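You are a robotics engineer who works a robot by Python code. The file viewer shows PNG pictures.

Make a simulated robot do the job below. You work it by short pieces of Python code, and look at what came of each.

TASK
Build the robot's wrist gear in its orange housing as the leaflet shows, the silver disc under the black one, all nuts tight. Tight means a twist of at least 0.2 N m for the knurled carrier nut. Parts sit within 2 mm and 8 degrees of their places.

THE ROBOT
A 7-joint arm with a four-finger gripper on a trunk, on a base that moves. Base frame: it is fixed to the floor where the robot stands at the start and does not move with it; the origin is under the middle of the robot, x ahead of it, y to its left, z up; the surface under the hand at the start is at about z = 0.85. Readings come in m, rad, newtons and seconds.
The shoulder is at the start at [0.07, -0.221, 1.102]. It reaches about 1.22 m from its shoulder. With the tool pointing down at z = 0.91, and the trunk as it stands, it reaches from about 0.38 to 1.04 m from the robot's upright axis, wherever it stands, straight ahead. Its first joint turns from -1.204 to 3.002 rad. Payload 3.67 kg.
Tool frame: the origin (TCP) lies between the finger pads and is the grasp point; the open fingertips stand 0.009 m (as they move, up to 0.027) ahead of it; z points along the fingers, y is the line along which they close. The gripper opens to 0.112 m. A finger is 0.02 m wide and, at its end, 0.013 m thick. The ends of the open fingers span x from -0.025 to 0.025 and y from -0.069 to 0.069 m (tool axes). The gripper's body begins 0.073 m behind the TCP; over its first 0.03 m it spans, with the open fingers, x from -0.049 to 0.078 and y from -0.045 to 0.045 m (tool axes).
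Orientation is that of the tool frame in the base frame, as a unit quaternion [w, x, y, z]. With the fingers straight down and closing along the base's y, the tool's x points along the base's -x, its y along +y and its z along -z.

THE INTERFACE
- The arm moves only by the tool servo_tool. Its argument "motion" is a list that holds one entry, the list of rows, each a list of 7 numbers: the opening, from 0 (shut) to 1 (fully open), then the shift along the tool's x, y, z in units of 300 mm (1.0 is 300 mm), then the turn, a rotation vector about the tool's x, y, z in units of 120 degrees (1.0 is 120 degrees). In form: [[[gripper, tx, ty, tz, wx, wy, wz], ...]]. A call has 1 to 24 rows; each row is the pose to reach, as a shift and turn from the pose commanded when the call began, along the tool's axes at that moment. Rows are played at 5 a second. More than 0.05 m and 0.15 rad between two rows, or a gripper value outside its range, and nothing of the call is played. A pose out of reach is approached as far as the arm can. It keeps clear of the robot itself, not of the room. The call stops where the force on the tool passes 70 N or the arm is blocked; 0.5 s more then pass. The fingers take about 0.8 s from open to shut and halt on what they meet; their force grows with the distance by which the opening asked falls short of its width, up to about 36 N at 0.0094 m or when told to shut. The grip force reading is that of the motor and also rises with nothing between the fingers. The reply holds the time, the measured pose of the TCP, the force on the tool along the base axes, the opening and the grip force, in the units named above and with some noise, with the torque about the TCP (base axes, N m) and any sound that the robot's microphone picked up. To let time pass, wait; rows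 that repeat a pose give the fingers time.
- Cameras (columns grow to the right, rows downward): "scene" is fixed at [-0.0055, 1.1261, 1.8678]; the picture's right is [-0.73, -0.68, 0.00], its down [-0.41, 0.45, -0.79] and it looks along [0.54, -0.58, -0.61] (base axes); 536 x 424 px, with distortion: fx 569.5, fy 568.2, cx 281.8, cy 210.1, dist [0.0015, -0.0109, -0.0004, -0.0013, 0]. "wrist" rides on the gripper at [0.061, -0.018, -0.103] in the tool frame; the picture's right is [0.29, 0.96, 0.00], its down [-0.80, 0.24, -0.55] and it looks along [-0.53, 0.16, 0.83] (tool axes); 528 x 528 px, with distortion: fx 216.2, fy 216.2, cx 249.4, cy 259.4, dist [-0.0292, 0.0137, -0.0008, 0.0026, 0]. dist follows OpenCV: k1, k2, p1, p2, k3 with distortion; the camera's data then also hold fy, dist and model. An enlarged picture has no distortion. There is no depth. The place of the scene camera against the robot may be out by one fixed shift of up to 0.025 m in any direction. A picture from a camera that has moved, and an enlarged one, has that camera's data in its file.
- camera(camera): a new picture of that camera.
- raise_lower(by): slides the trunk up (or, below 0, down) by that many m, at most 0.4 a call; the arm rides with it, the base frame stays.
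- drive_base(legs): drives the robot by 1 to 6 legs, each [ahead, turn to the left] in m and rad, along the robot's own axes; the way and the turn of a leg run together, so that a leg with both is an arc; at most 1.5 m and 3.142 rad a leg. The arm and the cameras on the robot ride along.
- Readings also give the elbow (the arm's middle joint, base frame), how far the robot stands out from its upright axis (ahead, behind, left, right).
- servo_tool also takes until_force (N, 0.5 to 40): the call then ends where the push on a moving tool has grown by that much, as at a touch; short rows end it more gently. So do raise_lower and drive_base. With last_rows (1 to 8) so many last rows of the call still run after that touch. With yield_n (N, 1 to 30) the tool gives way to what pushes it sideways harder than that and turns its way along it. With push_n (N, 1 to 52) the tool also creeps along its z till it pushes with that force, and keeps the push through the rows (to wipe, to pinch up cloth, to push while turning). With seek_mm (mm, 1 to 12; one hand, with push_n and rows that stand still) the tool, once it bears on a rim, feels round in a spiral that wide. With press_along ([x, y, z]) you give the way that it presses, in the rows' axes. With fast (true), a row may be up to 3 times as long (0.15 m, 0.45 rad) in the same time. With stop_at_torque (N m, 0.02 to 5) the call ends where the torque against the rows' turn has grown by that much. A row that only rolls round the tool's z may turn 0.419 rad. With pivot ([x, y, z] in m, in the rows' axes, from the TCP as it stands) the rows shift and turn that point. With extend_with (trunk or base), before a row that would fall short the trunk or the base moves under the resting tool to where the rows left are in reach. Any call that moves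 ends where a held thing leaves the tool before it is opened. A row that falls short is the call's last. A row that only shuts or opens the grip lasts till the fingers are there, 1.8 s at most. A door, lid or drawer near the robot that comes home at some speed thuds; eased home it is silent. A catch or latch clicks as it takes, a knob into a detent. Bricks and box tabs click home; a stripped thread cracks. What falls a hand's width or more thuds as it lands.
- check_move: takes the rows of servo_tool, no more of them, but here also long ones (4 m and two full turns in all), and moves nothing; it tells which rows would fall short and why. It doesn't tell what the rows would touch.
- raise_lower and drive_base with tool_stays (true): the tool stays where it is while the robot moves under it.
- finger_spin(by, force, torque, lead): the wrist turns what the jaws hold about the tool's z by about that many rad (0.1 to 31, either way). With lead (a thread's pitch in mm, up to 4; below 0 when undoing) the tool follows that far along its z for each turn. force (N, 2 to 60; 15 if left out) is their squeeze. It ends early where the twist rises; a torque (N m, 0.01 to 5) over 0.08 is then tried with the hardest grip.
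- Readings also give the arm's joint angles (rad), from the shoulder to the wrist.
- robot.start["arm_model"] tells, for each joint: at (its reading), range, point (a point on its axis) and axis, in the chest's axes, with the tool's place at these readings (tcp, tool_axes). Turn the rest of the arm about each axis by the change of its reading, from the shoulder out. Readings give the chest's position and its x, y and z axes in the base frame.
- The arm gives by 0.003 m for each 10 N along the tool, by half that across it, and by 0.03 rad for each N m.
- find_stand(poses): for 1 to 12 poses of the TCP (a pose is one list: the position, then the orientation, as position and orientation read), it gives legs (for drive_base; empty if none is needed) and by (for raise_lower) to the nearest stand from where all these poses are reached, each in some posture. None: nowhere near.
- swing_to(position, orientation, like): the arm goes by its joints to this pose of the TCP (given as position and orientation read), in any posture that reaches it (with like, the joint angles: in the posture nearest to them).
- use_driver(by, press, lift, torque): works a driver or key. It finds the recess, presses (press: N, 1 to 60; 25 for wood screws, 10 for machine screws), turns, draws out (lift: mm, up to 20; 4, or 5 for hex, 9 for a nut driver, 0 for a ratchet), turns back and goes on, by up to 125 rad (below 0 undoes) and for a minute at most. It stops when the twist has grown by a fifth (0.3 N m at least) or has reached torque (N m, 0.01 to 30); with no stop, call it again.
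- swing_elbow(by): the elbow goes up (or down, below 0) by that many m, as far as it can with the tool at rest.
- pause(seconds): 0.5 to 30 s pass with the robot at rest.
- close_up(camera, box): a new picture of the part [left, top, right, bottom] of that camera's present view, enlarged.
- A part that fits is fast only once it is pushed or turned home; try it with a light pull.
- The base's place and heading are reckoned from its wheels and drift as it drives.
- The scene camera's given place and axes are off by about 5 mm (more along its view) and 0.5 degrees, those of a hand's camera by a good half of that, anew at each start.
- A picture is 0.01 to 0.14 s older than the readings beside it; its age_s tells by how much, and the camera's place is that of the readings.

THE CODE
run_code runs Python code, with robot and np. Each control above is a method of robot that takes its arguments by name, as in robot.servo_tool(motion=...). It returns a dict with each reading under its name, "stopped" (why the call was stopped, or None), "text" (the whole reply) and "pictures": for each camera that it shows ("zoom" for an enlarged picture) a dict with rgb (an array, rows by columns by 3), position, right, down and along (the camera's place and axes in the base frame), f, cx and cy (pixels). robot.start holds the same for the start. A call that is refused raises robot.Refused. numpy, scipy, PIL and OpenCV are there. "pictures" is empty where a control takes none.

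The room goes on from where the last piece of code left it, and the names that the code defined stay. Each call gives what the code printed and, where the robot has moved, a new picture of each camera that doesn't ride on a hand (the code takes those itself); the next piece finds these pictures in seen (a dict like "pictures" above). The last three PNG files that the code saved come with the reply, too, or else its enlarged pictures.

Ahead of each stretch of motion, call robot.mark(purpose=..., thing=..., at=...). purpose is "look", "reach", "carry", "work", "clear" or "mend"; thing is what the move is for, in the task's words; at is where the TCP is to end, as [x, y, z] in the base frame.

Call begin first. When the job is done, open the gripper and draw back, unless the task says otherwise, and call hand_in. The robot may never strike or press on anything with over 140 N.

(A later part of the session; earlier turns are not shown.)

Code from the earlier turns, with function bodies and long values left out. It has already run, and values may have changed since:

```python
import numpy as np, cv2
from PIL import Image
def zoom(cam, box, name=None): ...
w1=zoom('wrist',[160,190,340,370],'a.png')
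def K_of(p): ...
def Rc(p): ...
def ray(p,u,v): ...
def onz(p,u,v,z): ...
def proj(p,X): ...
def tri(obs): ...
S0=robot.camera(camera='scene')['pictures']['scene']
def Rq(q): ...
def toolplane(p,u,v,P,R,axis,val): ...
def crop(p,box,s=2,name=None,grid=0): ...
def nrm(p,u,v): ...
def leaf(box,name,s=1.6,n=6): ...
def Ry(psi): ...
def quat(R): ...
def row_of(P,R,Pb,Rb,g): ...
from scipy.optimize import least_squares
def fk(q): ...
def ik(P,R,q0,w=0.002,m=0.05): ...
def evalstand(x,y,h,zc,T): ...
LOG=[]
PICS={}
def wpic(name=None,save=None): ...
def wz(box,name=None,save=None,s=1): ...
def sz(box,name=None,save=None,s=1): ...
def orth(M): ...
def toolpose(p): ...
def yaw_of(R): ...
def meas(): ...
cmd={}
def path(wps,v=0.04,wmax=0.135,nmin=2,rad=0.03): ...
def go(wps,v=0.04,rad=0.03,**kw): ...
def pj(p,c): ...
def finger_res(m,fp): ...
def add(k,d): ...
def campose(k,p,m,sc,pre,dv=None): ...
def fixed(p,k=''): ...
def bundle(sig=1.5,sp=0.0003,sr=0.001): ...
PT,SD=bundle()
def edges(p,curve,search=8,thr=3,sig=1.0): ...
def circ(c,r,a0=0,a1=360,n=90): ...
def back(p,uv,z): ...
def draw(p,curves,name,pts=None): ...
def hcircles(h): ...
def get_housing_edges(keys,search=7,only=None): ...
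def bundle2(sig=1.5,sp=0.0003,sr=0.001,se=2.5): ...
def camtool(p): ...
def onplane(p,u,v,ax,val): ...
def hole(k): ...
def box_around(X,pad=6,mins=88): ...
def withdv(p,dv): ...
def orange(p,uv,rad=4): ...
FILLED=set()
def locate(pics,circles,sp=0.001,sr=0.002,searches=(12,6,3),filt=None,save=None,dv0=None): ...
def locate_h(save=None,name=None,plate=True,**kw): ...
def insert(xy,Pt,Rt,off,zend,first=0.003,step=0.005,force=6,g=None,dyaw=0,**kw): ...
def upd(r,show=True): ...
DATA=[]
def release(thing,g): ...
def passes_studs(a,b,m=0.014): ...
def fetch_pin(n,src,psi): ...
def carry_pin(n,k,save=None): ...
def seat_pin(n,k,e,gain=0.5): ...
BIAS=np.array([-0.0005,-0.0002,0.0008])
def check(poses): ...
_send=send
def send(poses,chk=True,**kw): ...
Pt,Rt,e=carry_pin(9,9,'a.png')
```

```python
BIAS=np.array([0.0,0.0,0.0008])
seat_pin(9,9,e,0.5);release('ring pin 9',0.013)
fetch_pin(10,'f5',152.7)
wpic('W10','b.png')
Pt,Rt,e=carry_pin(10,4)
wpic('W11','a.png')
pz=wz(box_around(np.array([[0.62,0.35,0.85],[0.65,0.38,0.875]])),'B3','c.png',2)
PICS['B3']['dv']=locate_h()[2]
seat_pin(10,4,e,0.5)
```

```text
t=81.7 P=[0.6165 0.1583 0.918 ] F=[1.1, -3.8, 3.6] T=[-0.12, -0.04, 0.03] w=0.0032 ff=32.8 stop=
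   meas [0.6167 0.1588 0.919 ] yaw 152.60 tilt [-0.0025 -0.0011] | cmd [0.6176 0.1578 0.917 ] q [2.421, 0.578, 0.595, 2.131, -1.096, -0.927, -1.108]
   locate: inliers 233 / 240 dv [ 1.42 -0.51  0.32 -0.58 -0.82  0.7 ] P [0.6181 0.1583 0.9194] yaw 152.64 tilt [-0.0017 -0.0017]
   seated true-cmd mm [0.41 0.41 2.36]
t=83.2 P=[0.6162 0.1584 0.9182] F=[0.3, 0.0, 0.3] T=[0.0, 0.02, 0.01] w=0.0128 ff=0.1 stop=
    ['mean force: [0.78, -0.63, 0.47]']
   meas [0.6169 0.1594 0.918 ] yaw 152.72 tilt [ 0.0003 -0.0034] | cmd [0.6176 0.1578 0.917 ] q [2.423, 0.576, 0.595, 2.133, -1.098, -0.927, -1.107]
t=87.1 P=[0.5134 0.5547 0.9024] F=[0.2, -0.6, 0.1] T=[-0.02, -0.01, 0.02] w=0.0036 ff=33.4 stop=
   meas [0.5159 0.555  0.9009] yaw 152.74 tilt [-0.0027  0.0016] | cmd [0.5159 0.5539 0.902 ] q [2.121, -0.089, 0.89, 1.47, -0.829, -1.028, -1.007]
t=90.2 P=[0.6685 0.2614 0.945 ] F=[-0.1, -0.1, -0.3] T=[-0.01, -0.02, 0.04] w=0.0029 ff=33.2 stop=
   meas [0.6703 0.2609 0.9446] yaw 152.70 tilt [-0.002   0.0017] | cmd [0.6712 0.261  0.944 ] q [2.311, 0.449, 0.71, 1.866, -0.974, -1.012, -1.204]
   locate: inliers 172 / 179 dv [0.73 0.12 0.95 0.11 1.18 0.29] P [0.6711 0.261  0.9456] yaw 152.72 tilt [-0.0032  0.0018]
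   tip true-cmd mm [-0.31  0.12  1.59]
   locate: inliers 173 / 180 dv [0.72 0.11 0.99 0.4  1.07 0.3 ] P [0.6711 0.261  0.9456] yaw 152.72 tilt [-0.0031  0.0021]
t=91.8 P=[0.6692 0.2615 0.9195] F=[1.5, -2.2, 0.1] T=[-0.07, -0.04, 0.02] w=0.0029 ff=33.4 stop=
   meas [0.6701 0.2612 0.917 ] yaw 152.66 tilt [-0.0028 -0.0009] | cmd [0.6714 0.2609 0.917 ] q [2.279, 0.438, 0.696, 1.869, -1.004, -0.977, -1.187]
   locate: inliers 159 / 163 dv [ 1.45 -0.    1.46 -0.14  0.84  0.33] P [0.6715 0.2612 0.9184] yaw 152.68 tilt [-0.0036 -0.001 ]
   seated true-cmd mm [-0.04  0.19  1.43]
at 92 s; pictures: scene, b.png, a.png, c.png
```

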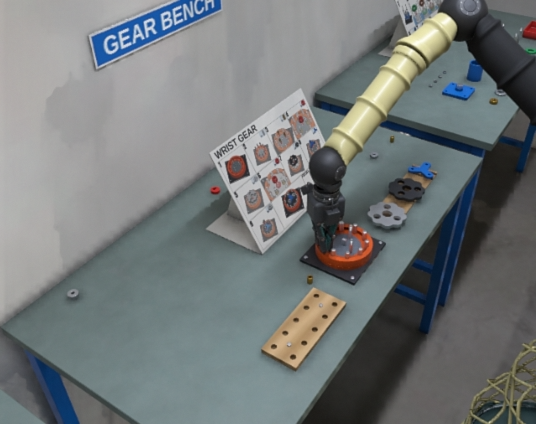

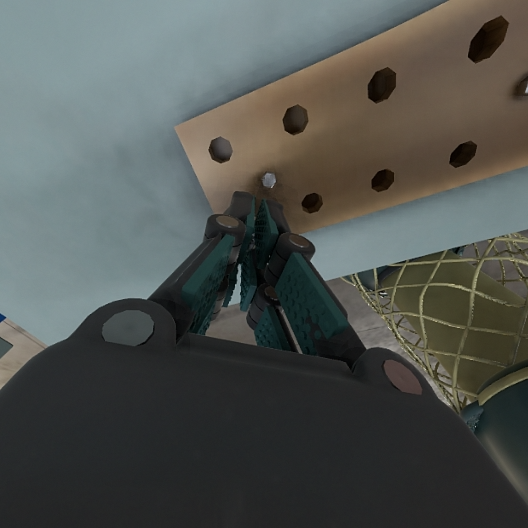

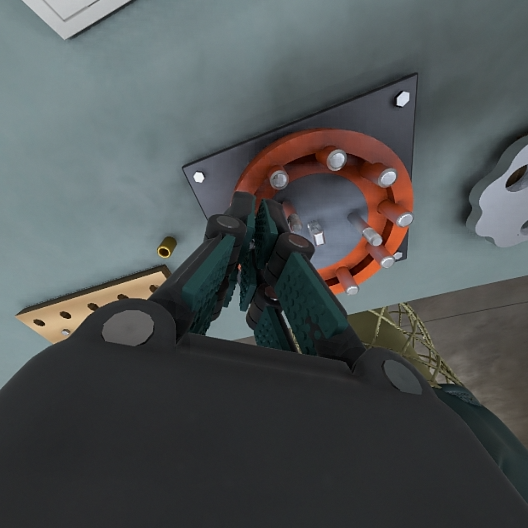

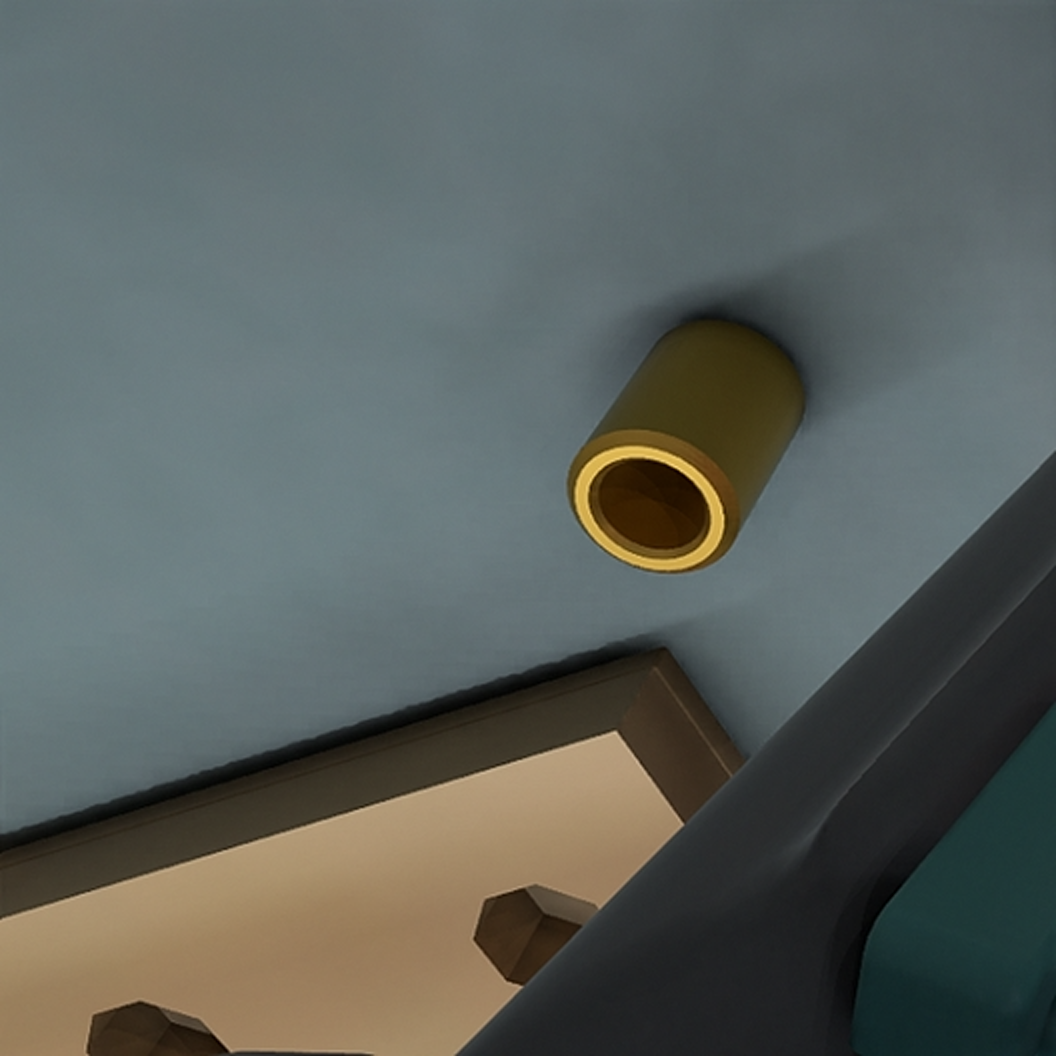

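```python
q=withdv(PICS['B3'],PICS['B3']['dv'])
sb=fixed(sz([295,265,325,295],'SB',None,1),'SB');Image.fromarray(sb['rgb']).save('a.png')
Image.fromarray(PICS['B2']['rgb']).save('b.png')
print(tri([(q,650,507),(fixed(PICS['h2b'],'h2b'),992,710),(fixed(PICS['G5'],'G5'),114,799)]))
def fitcirc(p,c,r,search=6,n=90,a=(0,360),filt=None,it=2):
    c=np.array(c,float)
    for s_ in [search]+[3]*it:
        uv,ok=edges(p,circ(c,r,*a,n),s_,thr=4)
        if filt is not None:uv=uv[filt(p,uv)]
        X=back(p,uv,c[2])[:,:2]
        s=least_squares(lambda x:(np.linalg.norm(X-x[:2],axis=1)-x[2])*1e3,np.r_[c[:2],r],loss='cauchy',f_scale=0.1,x_scale=1e-3)
        c[:2]=s.x[:2];r=s.x[2]
    return c,r,float(np.median(abs(s.fun))),len(uv)
X=tri([(q,650,507),(fixed(PICS['h2b'],'h2b'),992,710),(fixed(PICS['G5'],'G5'),114,799)])[0]
for r0 in [0.0047,0.0057]:print(fitcirc(q,X,r0))
for u,v in [(568,492),(739,520),(598,495),(705,520)]:print(np.linalg.norm(onz(q,u,v,X[2]-0.001)[:2]-X[:2]))
for z in [0.851,0.852,0.853]:print(z,proj(q,circ([X[0],X[1],z],0.0065,n=360)[:,0]).min(0),proj(q,circ([X[0],X[1],z],0.0065,n=360)[:,0]).max(0))
g=fixed(PICS['h1b'],'h1b');d=np.linalg.norm(PT['Ct']-g['position']);print('stud dia',43*d/g['f'])
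print(PT['At'],PT['Bt'],PT['Ct'],PT['sh'],PT['bR'],PT['nA'],PT['nB'])
print(onz(fixed(w1,'w1'),271,319,X[2]))
```

```text
(array([0.6406, 0.3506, 0.8715]), [0.00032464046871071066, 0.00031204021344070535, 5.710747799196844e-05])
(array([0.6408, 0.3505, 0.8715]), np.float64(0.00492926457420128), 0.02031553362923707, 90)
(array([0.6408, 0.3505, 0.8715]), np.float64(0.006005659962780916), 0.020456230197686727, 90)
0.006850733603472145
0.006994022070342107
0.004428383364441346
0.004277893281542815
0.851 [651.7314 324.1282] [800.426  451.9741]
0.852 [647.9432 329.4696] [797.2087 457.6121]
0.853 [644.1268 334.8512] [793.9683 463.2912]
stud dia 0.007779884386080871
[0.6695 0.2294 0.9233] [0.6494 0.1778 0.9233] [0.6147 0.2211 0.9234] [0.6441 0.2095 0.8999] [ 0.8614 -0.3407  0.8709] [ 0.8508 -0.2207  0.8643] [ 0.9512 -0.25    0.864 ]
[ 1.0392 -0.1602  0.8715]
at 92 s; pictures: a.png, b.png
```

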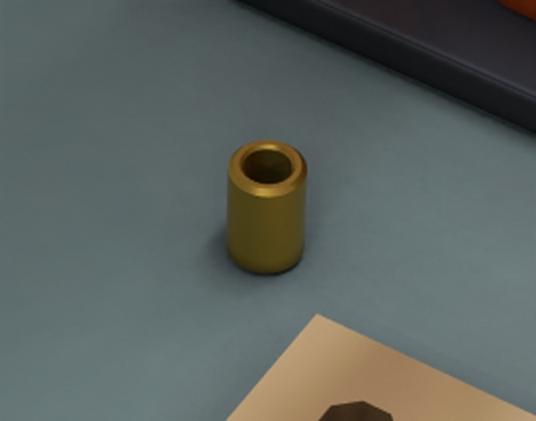

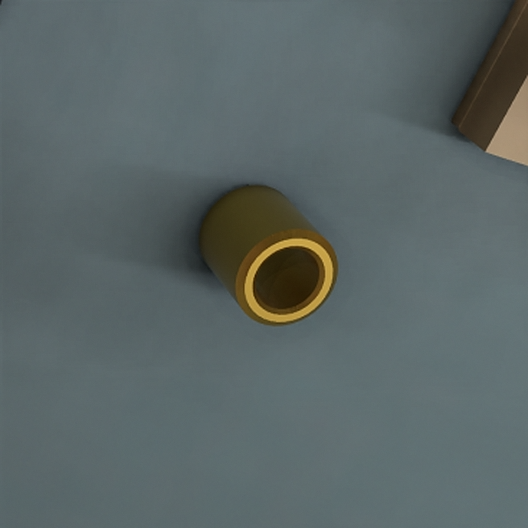

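```python
release('ring pin 10',0.013)
b=np.array([0.6408,0.3505]);R=Ry(148);p0=cmd['P'].copy()
robot.mark(purpose='reach',thing='brass bush 1',at=[0.6408,0.3505,0.885])
ps=path([([p0[0],p0[1],0.962],cmd['R'],0.014),([b[0],b[1],0.95],R,0.022),([b[0],b[1],0.8848],R,0.022)],rad=0.022)
r=send(ps+[(ps[-1][0],R,0.0)])
sz([285,240,345,300],'G7','b.png',2)
wz([190,150,330,330],None,'c.png',2)
assert 0.005<r['gripper_width']<0.012
def carry_bush(n,stud,psi,via=[],save='a.png'):
    s_=PT[stud][:2]-BIAS[:2];p0=cmd['P'].copy();R=Ry(psi)
    robot.mark(purpose='carry',thing=f'brass bush {n}',at=[float(s_[0]),float(s_[1]),0.962])
    r=go([([p0[0],p0[1],0.975],cmd['R'],0)]+via+[([s_[0],s_[1],0.985],R,0),([s_[0],s_[1],0.962],R,0)],rad=0.03)
    Pt,Rt,dv=locate_h(save,f'Hb{n}')
    e=Pt+Rt[:,2]*0.0335-(cmd['P']-[0,0,0.0335]);print('   tip true-cmd mm',np.round(e*1e3,2));DATA.append(('hover',stud,e))
    return Pt,Rt,e
Pt,Rt,e=carry_bush(1,'Ct',148)
g=fixed(sz([325,215,365,255],'G8',None,2),'G8')
draw(g,[circ(Pt+Rt[:,2]*0.0325,0.007)[:,0],circ(PT['Ct'],0.003,n=30)[:,0]],'b.png')
```

```text
t=92.3 P=[0.6694 0.2614 0.9192] F=[-0.2, 0.1, 0.0] T=[0.01, 0.02, -0.03] w=0.0126 ff=0.1 stop=
    ['mean force: [0.22, -0.49, -0.34]']
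   meas [0.6704 0.2611 0.9166] yaw 152.66 tilt [-0.0029 -0.0006] | cmd [0.6714 0.2609 0.917 ] q [2.278, 0.44, 0.696, 1.869, -1.004, -0.976, -1.187]
t=94.6 P=[0.639  0.3526 0.8849] F=[-0.2, 0.2, -0.6] T=[0.03, 0.0, -0.01] w=0.0 ff=28.0 stop=
   meas [0.6393 0.3513 0.8862] yaw 148.24 tilt [ 0.0005 -0.0025] | cmd [0.6408 0.3505 0.8848] q [2.201, 0.262, 0.731, 1.765, -0.955, -0.929, -1.047]
Traceback (most recent call last):
  File "code37", line 9, in <module>
    assert 0.005<r['gripper_width']<0.012
           ^^^^^^^^^^^^^^^^^^^^^^^^^^^^^^
AssertionError
at 95 s; pictures: scene, b.png, c.png
```

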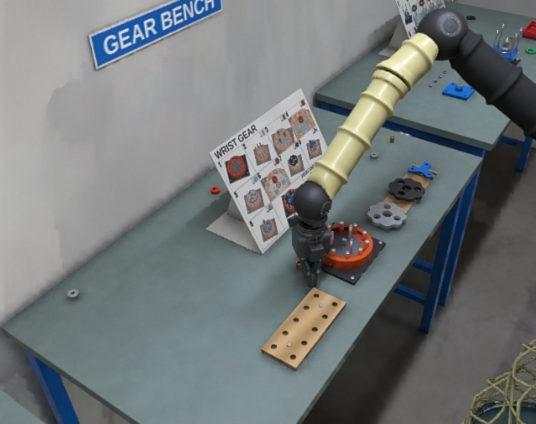

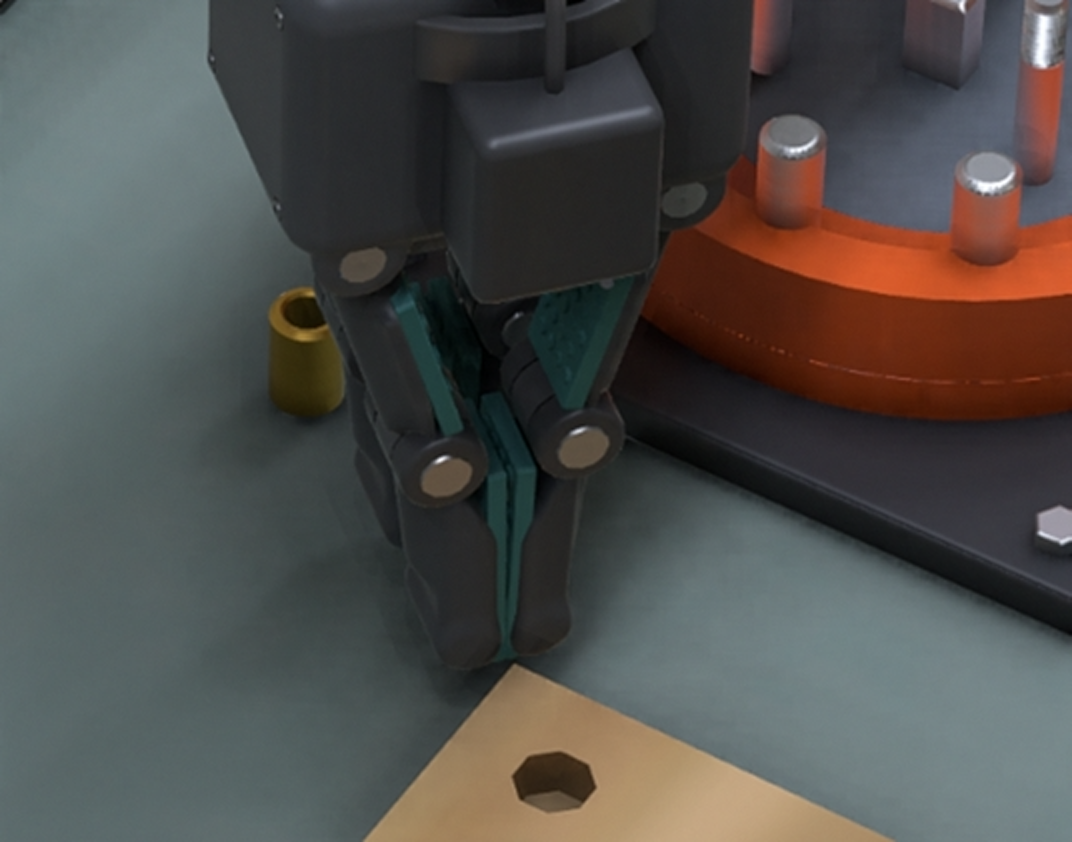

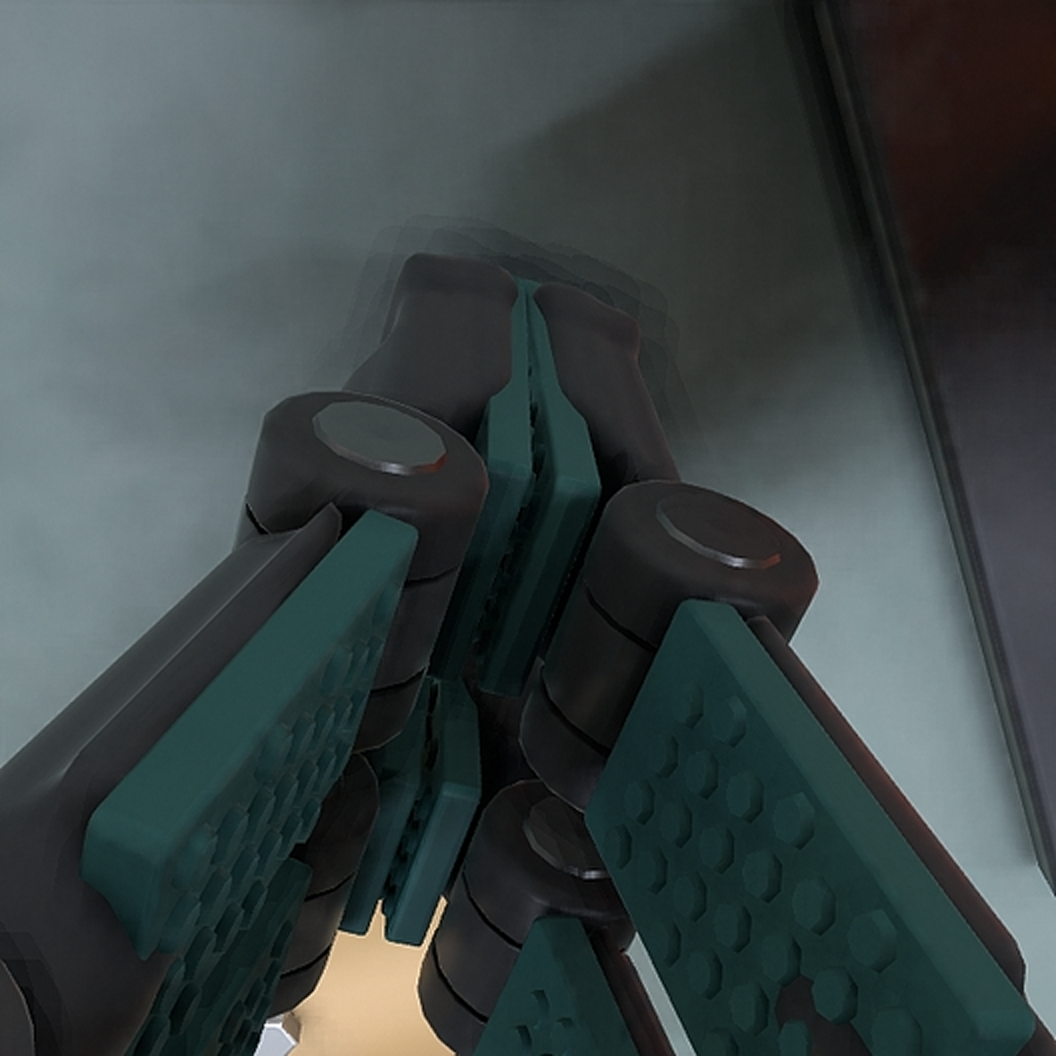

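```python
g=fixed(PICS['G7'],'G7');print(onz(g,305,311,0.8715),onz(g,307,392,0.8525))
for P,R,gg in ps:print(P,gg)
print(LOG[-1]['text'])
wpic('W12','a.png')
sz([283,250,313,280],'G9','b.png',1)
g=fixed(PICS['G9'],'G9')
```

```text
[0.6953 0.3304 0.8715] [0.694  0.3311 0.8525]
[0.6714 0.2609 0.9286] 0.013258059799383545
[0.6679 0.2713 0.9587] 0.014880677453823758
[0.6559 0.3062 0.9559] 0.01803942698469921
[0.6442 0.3405 0.9492] 0.021110813543887566
[0.6408 0.3505 0.9158] 0.022
[0.6408 0.3505 0.8925] 0.022
[0.6408 0.3505 0.8848] 0.022
time_s: 94.6
position: [0.639, 0.3526, 0.8849]
orientation: [0.001, 0.962, -0.273, -0.001]
wrist_force: [-0.2, 0.2, -0.6]
wrist_torque: [0.03, 0.0, -0.01]
gripper_width: 0.0
finger_force: 28.0
joint angles: [2.201, 0.262, 0.731, 1.765, -0.955, -0.929, -1.047]
elbow: [0.5963, -0.0478, 1.3791]
joints allow a turn about the tool's z of: [3.316, -2.094]
trunk travel left (down, up): [-0.549, 0.291]
robot x, y, heading: [-0.001, -0.0034, 0.517]
stands out: [0.799, 0.28, 0.3, 0.42]
chest position: [0.0009, 0.0, 1.1015]
chest axes: [[0.8693, 0.4942, -0.0002], [-0.4942, 0.8693, 0.0003], [0.0004, -0.0002, 1.0]]
at 95 s; pictures: a.png, b.png
```

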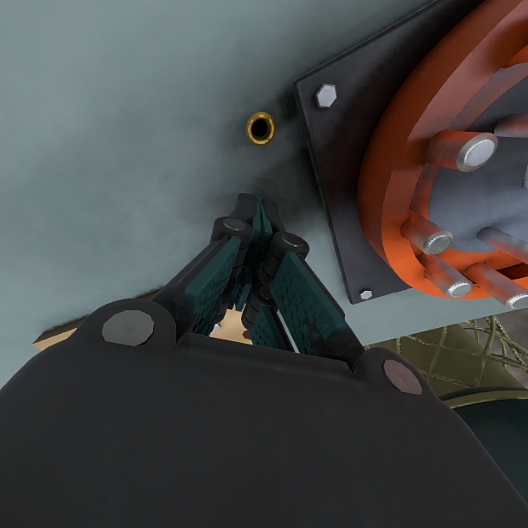

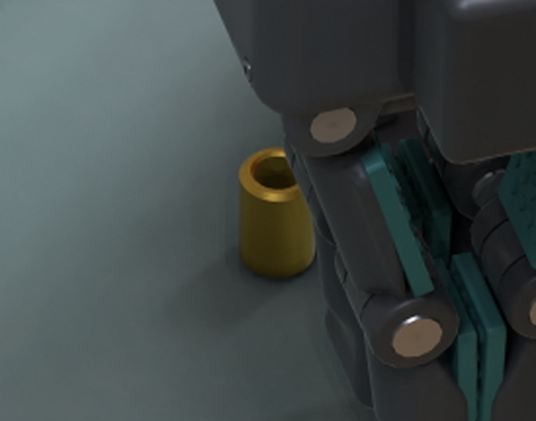

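```python
p=wz([225,55,355,185],'B4','a.png',2)
Pt,Rt,dv=locate_h()
q=withdv(p,dv)
X=onz(withdv(PICS['W12'],dv)|{'dist':PICS['W12']['dist']},260,127,0.8715);print(X)
for r0 in [0.0049,0.006]:print(fitcirc(q,X,r0,search=10))
g=fixed(PICS['z4'],'z4');hq=fixed(PICS['h2b'],'h2b')
print('plate corner top',tri([(g,481,176),(hq,234,62)]))
g=fixed(PICS['G7'],'G7')
Image.fromarray(crop(PICS['z4'],[0,200,380,421],3)['rgb']).save('b.png')
```

```text
locate: inliers 118 / 122 dv [ 1.4   0.44 -0.57  0.19  0.66  0.8 ] P [0.6407 0.3518 0.8857] yaw 148.28 tilt [-0.0001 -0.0023]
[0.6965 0.33   0.8715]
(array([0.6963, 0.3302, 0.8715]), np.float64(0.005099557018237297), 0.044714817029629234, 47)
(array([0.6964, 0.33  , 0.8715]), np.float64(0.005977058665700051), 0.03814525668391702, 45)
plate corner top (array([0.5796, 0.111 , 0.8585]), [0.000689763545598942, 0.0006897635455988204])
at 95 s; pictures: a.png, b.png
```

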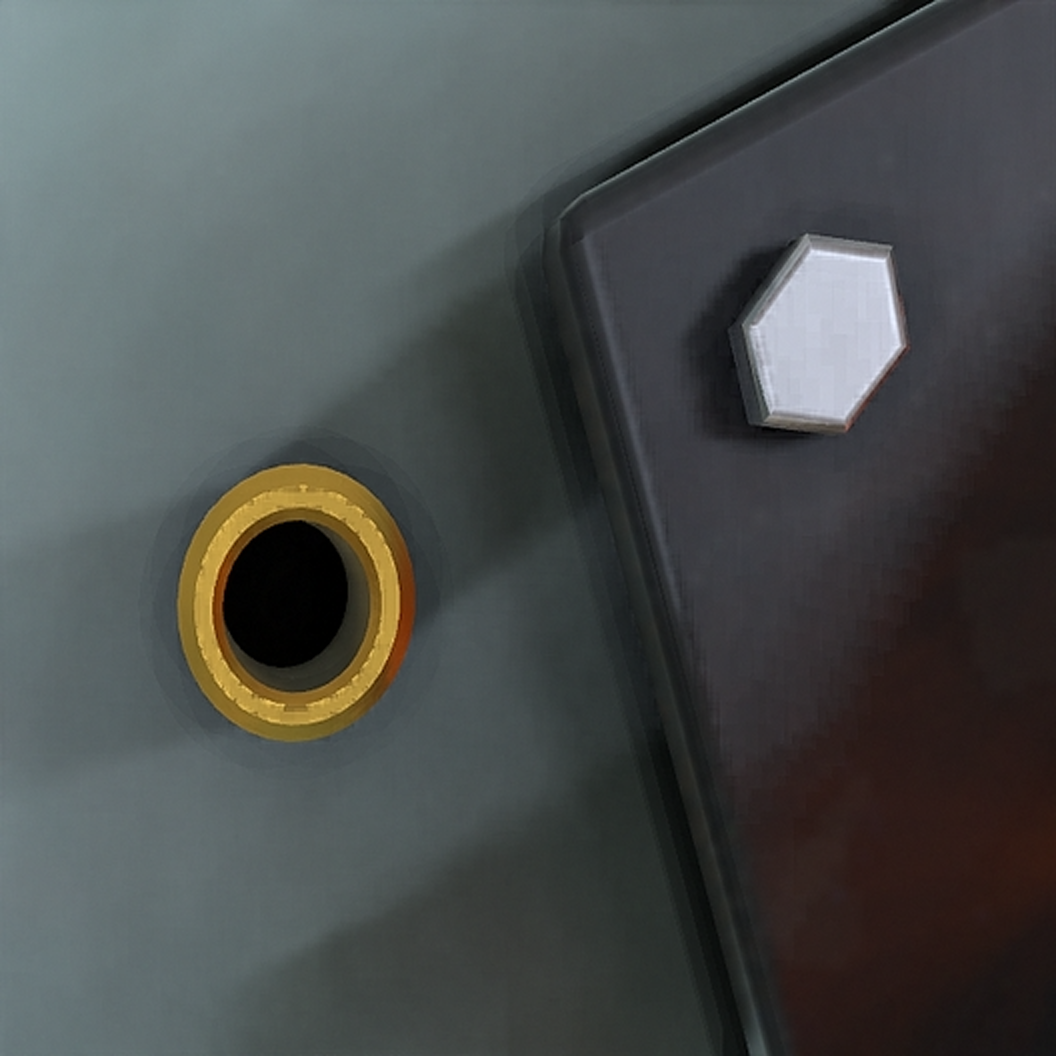

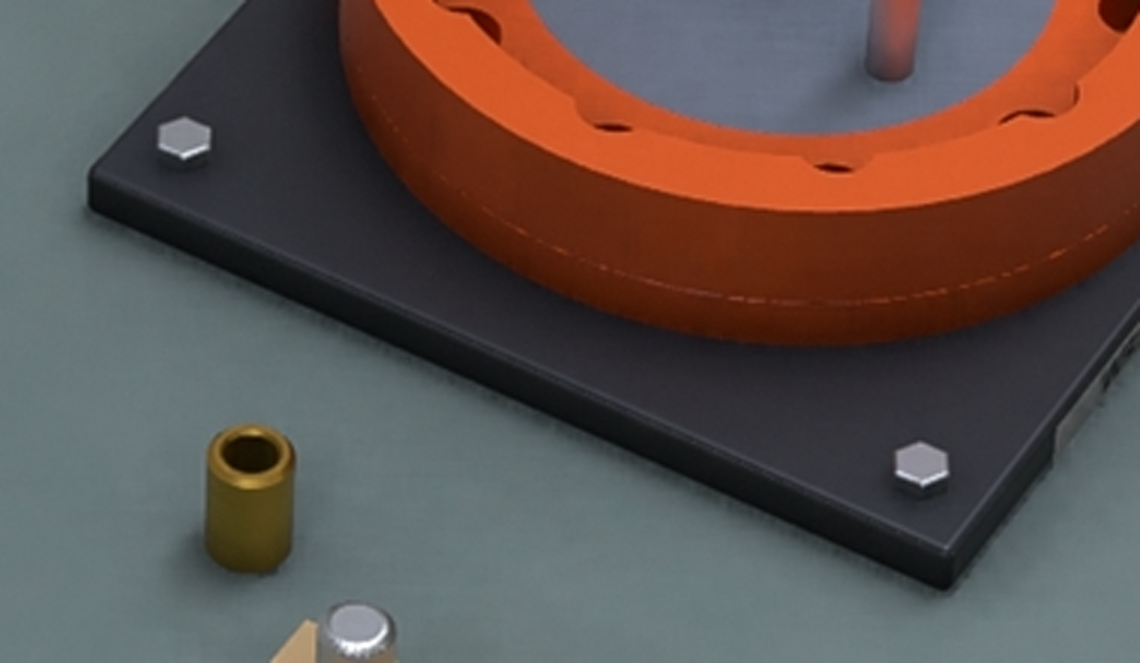

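```python
b=np.array([0.6964,0.3300]);R=Ry(98.7);p0=cmd['P'].copy()
robot.mark(purpose='mend',thing='brass bush 1',at=[0.6964,0.33,0.888])
go([([p0[0],p0[1],0.92],cmd['R'],0.01),([b[0],b[1],0.925],R,0.026),([b[0],b[1],0.906],R,0.026)],rad=0.02)
Pt,Rt,dv=locate_h()
p=wz([200,160,310,270],'B5','a.png',2);q=withdv(p,dv)
print(proj(q,[b[0],b[1],0.8715]))
for r0 in [0.0049,0.006]:print(fitcirc(q,[b[0],b[1],0.8715],r0,search=10))
```

```text
t=97.2 P=[0.6956 0.3314 0.9078] F=[0.4, -0.3, 0.5] T=[0.02, 0.01, 0.0] w=0.0254 ff=0.1 stop=
   meas [0.6963 0.3305 0.9064] yaw 98.77 tilt [-0.0042 -0.0013] | cmd [0.6964 0.33   0.906 ] q [2.278, 0.225, 0.581, 1.693, -0.761, -0.892, -0.408]
   locate: inliers 122 / 123 dv [ 0.37 -0.31  0.85  0.1   0.06  0.24] P [0.6967 0.3302 0.9073] yaw 98.79 tilt [-0.0042 -0.0012]
[[460.4347 625.289 ]]
(array([0.6962, 0.3299, 0.8715]), np.float64(0.00515583628404694), 0.052350649315045794, 52)
(array([0.6963, 0.3299, 0.8715]), np.float64(0.005924700438321976), 0.060116568613922255, 52)
at 97 s; pictures: scene, a.png
```

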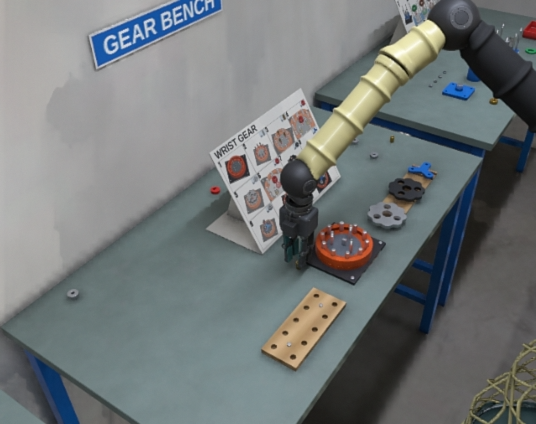

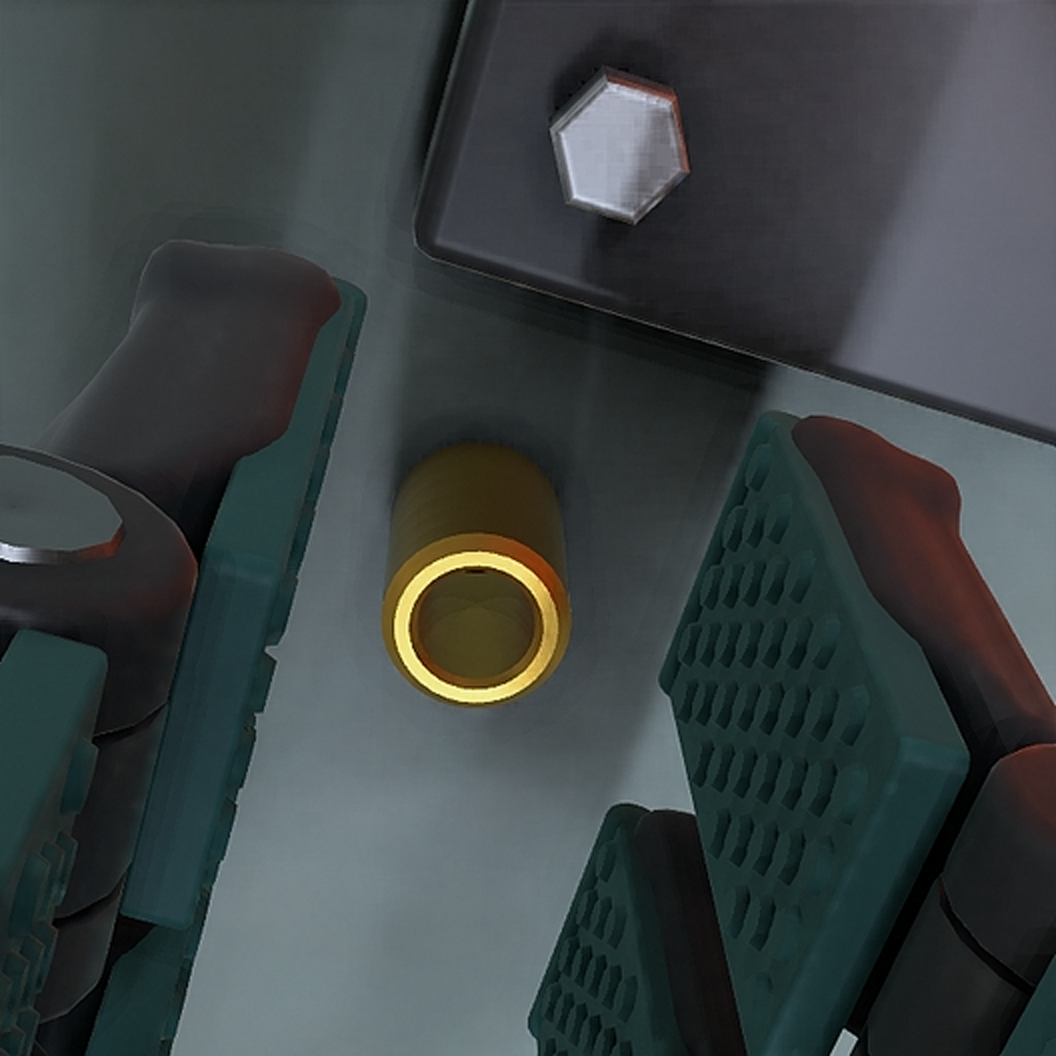

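```python
X=onz(q,475,626,0.8715);c,rr,_,_=fitcirc(q,X,0.006,search=4);print(X,c,rr)
d=c[:2]-(Pt+Rt[:,2]*0.025)[:2];print(d)
t=np.r_[cmd['P'][:2]+d,cmd['P'][2]-(Pt[2]-0.8875)]
R=cmd['R']
ps=[(t+[0,0,dz],R,0.024) for dz in [0.012,0.005,0.001,0]]+[(t,R,g_) for g_ in [0.018,0.013,0.009,0.005]]
r=send(ps)
wz([190,150,330,330],None,'a.png',2)
sz([275,240,325,290],None,'b.png',2)
```

```text
[0.6954 0.3296 0.8715] [0.6953 0.3297 0.8715] 0.005992996972967998
[-0.0013 -0.0005]
t=99.9 P=[0.6943 0.3303 0.8874] F=[0.4, -0.4, 0.7] T=[0.01, -0.01, 0.01] w=0.0078 ff=19.4 stop=
    ['mean force: [-0.06, 0.1, 0.15]']
   meas [0.6946 0.3295 0.8871] yaw 98.68 tilt [-0.0079  0.0013] | cmd [0.6951 0.3295 0.8862] q [2.257, 0.216, 0.567, 1.696, -0.768, -0.862, -0.403]
at 100 s; pictures: scene, a.png, b.png
```

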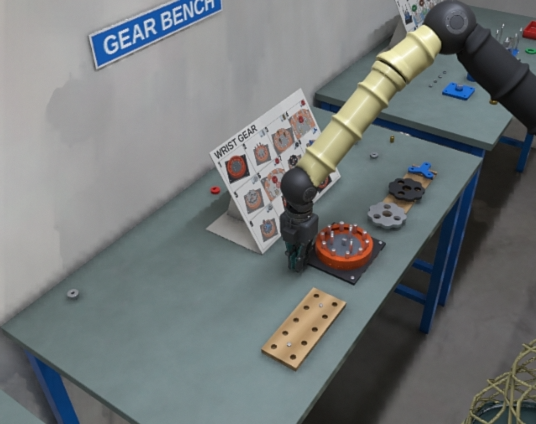

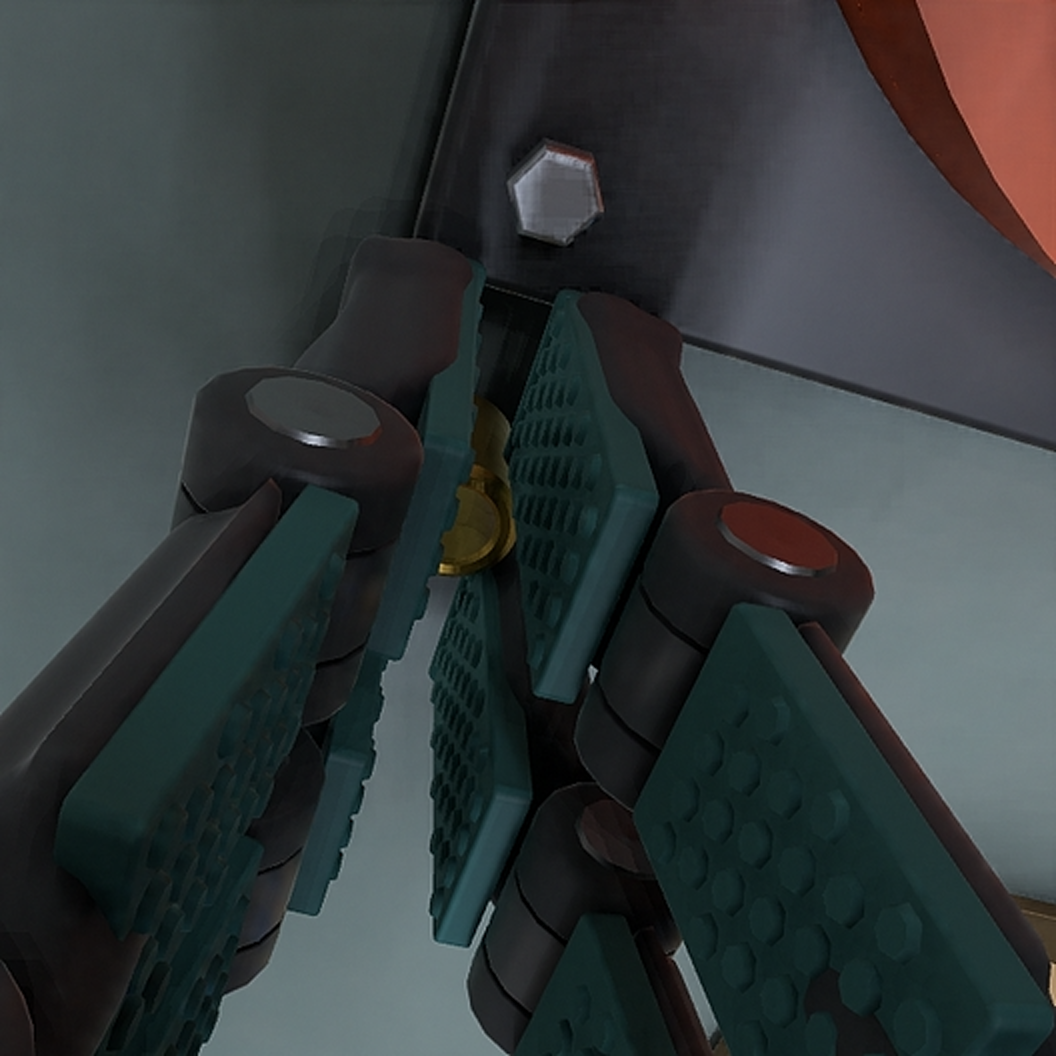

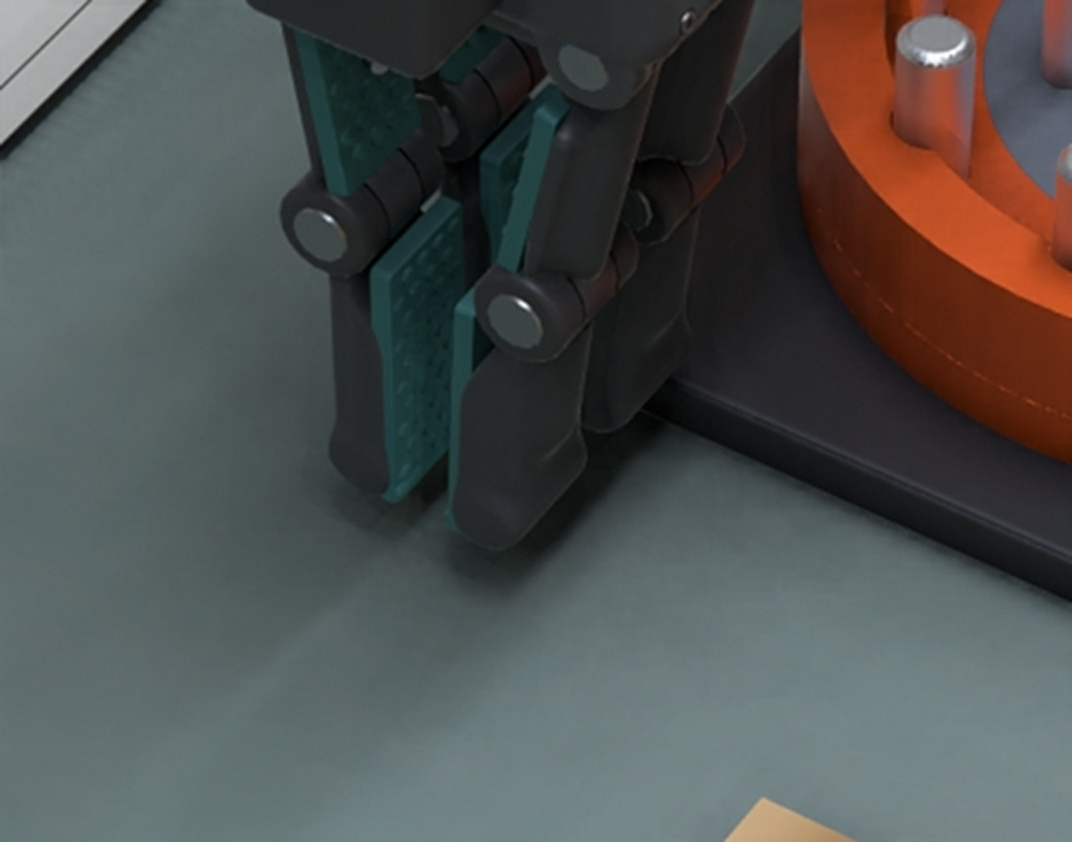

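```python
def carry_bush(n,stud,psi,via=[],save='a.png',off=0.036):
    s_=PT[stud][:2]-BIAS[:2];p0=cmd['P'].copy();R=Ry(psi);g=cmd['g'];zh=0.9234+off+0.0045
    robot.mark(purpose='carry',thing=f'brass bush {n}',at=[float(s_[0]),float(s_[1]),zh])
    r=go([([p0[0],p0[1],0.975],cmd['R'],g)]+[(P,R_,g) for P,R_ in via]+[([s_[0],s_[1],0.99],R,g),([s_[0],s_[1],zh],R,g)],rad=0.03)
    Pt,Rt,dv=locate_h(save,f'Hb{n}')
    e=Pt+Rt[:,2]*off-(cmd['P']-[0,0,off]);print('   tip true-cmd mm',np.round(e*1e3,2));DATA.append(('hover',stud,e))
    X=Pt+Rt[:,2]*(off-0.001);uv=proj(fixed(S0),X)[0]
    g=fixed(sz([uv[0]-18,uv[1]-20,uv[0]+18,uv[1]+12],'G8',None,2),'G8')
    draw(g,[circ(X,0.007,n=50)[:,0],circ(PT[stud],0.003,n=20)[:,0]],'b.png')
    return Pt,Rt,e
Pt,Rt,e=carry_bush(1,'At',65)
```

```text
t=102.2 P=[0.6679 0.2288 0.9654] F=[0.2, 0.2, -0.2] T=[-0.01, -0.01, -0.03] w=0.0078 ff=18.9 stop=
   meas [0.6686 0.2298 0.9648] yaw 65.00 tilt [-0.0033  0.0007] | cmd [0.6695 0.2294 0.9639] q [2.52, 0.269, 0.415, 1.913, -0.628, -0.82, 0.052]
   locate: inliers 238 / 242 dv [ 0.97 -0.73  0.33  0.19 -0.5   0.15] P [0.6695 0.2291 0.9651] yaw 65.01 tilt [-0.0028  0.0009]
   tip true-cmd mm [-0.12 -0.3   1.24]
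at 102 s; pictures: scene, a.png, b.png
```

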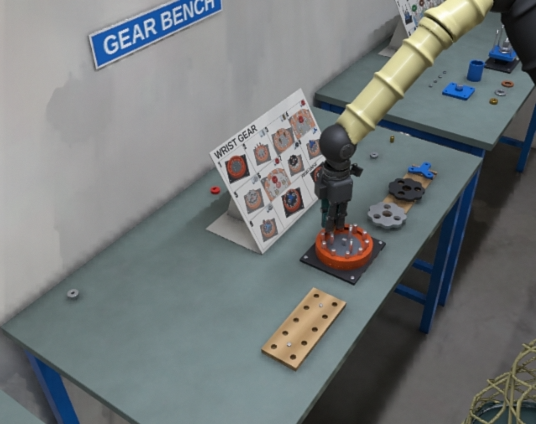

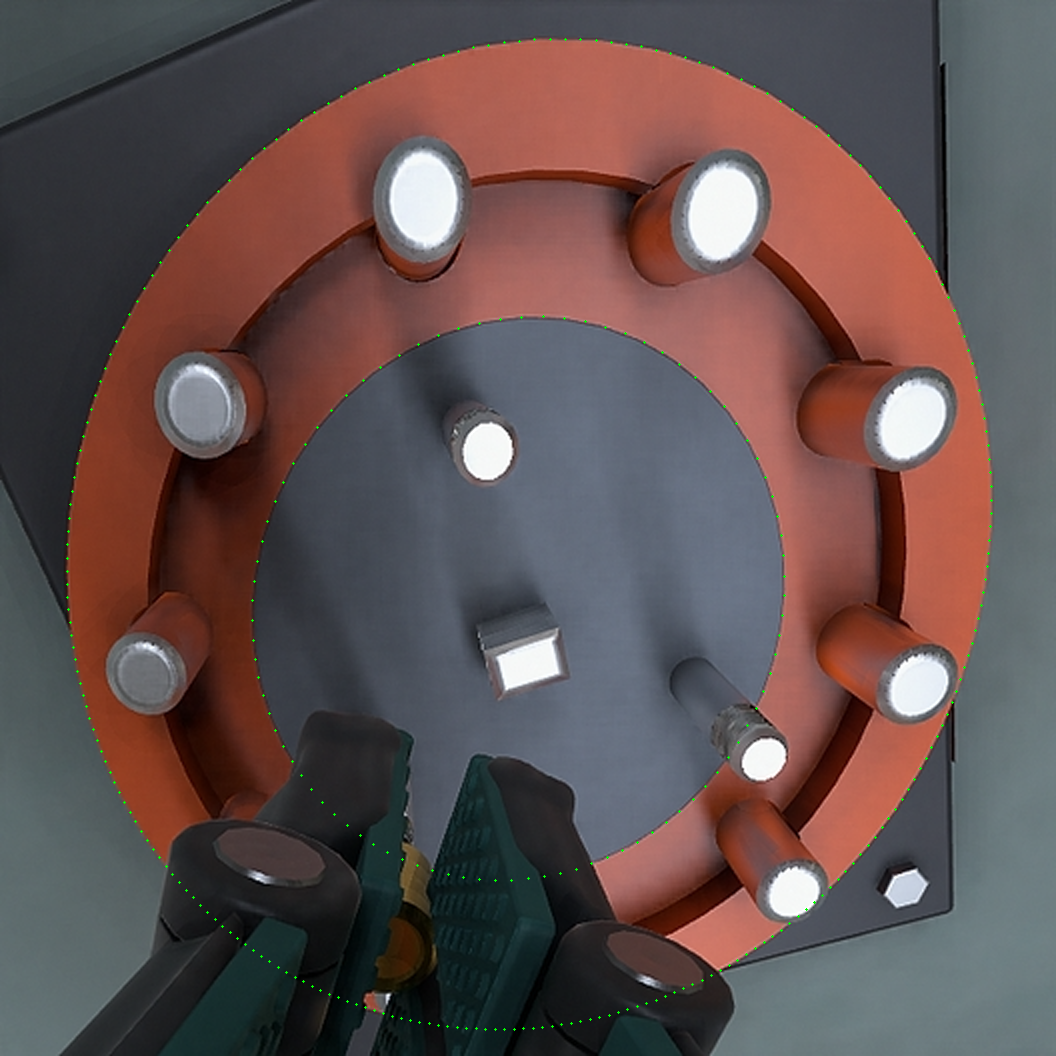

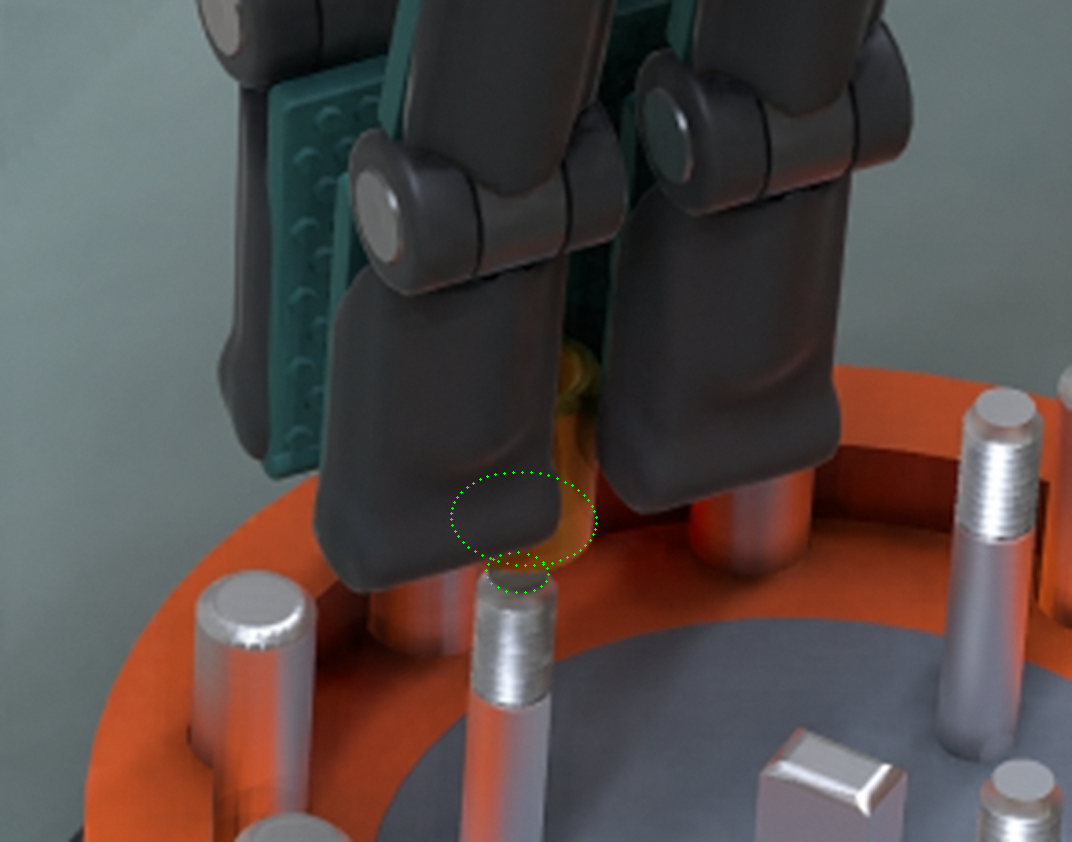

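```python
qa=withdv(PICS['Hb1'],np.array([0.97,-0.73,0.33,0.19,-0.5,0.15])/1e3);qb=withdv(PICS['Hh9'],np.array([1.85,-0.58,1.83,0.46,-0.31,0.18])/1e3)
for k,a,b_ in [(0,(422,200),(892,562)),(1,(202,405),(706,314)),(2,(148,672),(388,208)),(6,(795,890),(385,972))]:print(k,tri([(qa,*a),(qb,*b_)]),hole(k))
def seat_bush(n,stud,e,gain=0.5):
    h=PT[stud][:2];t=np.r_[h-(BIAS+gain*(e-BIAS))[:2],0];z0=cmd['P'][2]
    robot.mark(purpose='work',thing=f'brass bush {n}',at=[float(h[0]),float(h[1]),0.936])
    r=send([(t+[0,0,z],cmd['R'],cmd['g']) for z in np.linspace(z0-0.003,0.9345,6)],until_force=7)
    Pt,Rt,dv=locate_h()
    assert not r['stopped'] and Pt[2]<0.938
seat_bush(1,'At',e)
release('brass bush 1',0.02)
sz([311,216,379,276],None,'a.png',2)
```

```text
0 (array([0.6535, 0.1517, 0.9078]), [5.0275517221726815e-05, 5.027551722174795e-05]) [0.6534 0.1521]
1 (array([0.6851, 0.1683, 0.9062]), [2.6991266946257355e-05, 2.6991266946438505e-05]) [0.6854 0.1682]
2 (array([0.7012, 0.2   , 0.9088]), [0.0002897343350719453, 0.00028973433507187876]) [0.7019 0.2   ]
6 (array([0.6041, 0.2506, 0.9078]), [0.0002799841283542914, 0.0002799841283541947]) [0.6038 0.2507]
t=103.4 P=[0.6686 0.2297 0.9582] F=[-0.8, -1.2, 1.6] T=[0.02, 0.06, 0.0] w=0.0078 ff=18.9 stop=stopped in row 3: the force on the tool changed by as much as was asked; the commanded pos
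   meas [0.6697 0.2293 0.9581] yaw 65.00 tilt [-0.0045  0.0005] | cmd [0.6696 0.2296 0.9581] q [2.513, 0.264, 0.41, 1.915, -0.63, -0.808, 0.052]
   locate: inliers 238 / 239 dv [ 0.28  0.3   0.74  0.36 -0.47 -0.01] P [0.67   0.2296 0.9588] yaw 65.00 tilt [-0.004   0.0008]
Traceback (most recent call last):
  File "code43", line 10, in <module>
    seat_bush(1,'At',e)
    ~~~~~~~~~^^^^^^^^^^
  File "code43", line 9, in seat_bush
    assert not r['stopped'] and Pt[2]<0.938
           ^^^^^^^^^^^^^^^^^^^^^^^^^^^^^^^^
AssertionError
at 103 s; pictures: scene, 269_zoom.png
```

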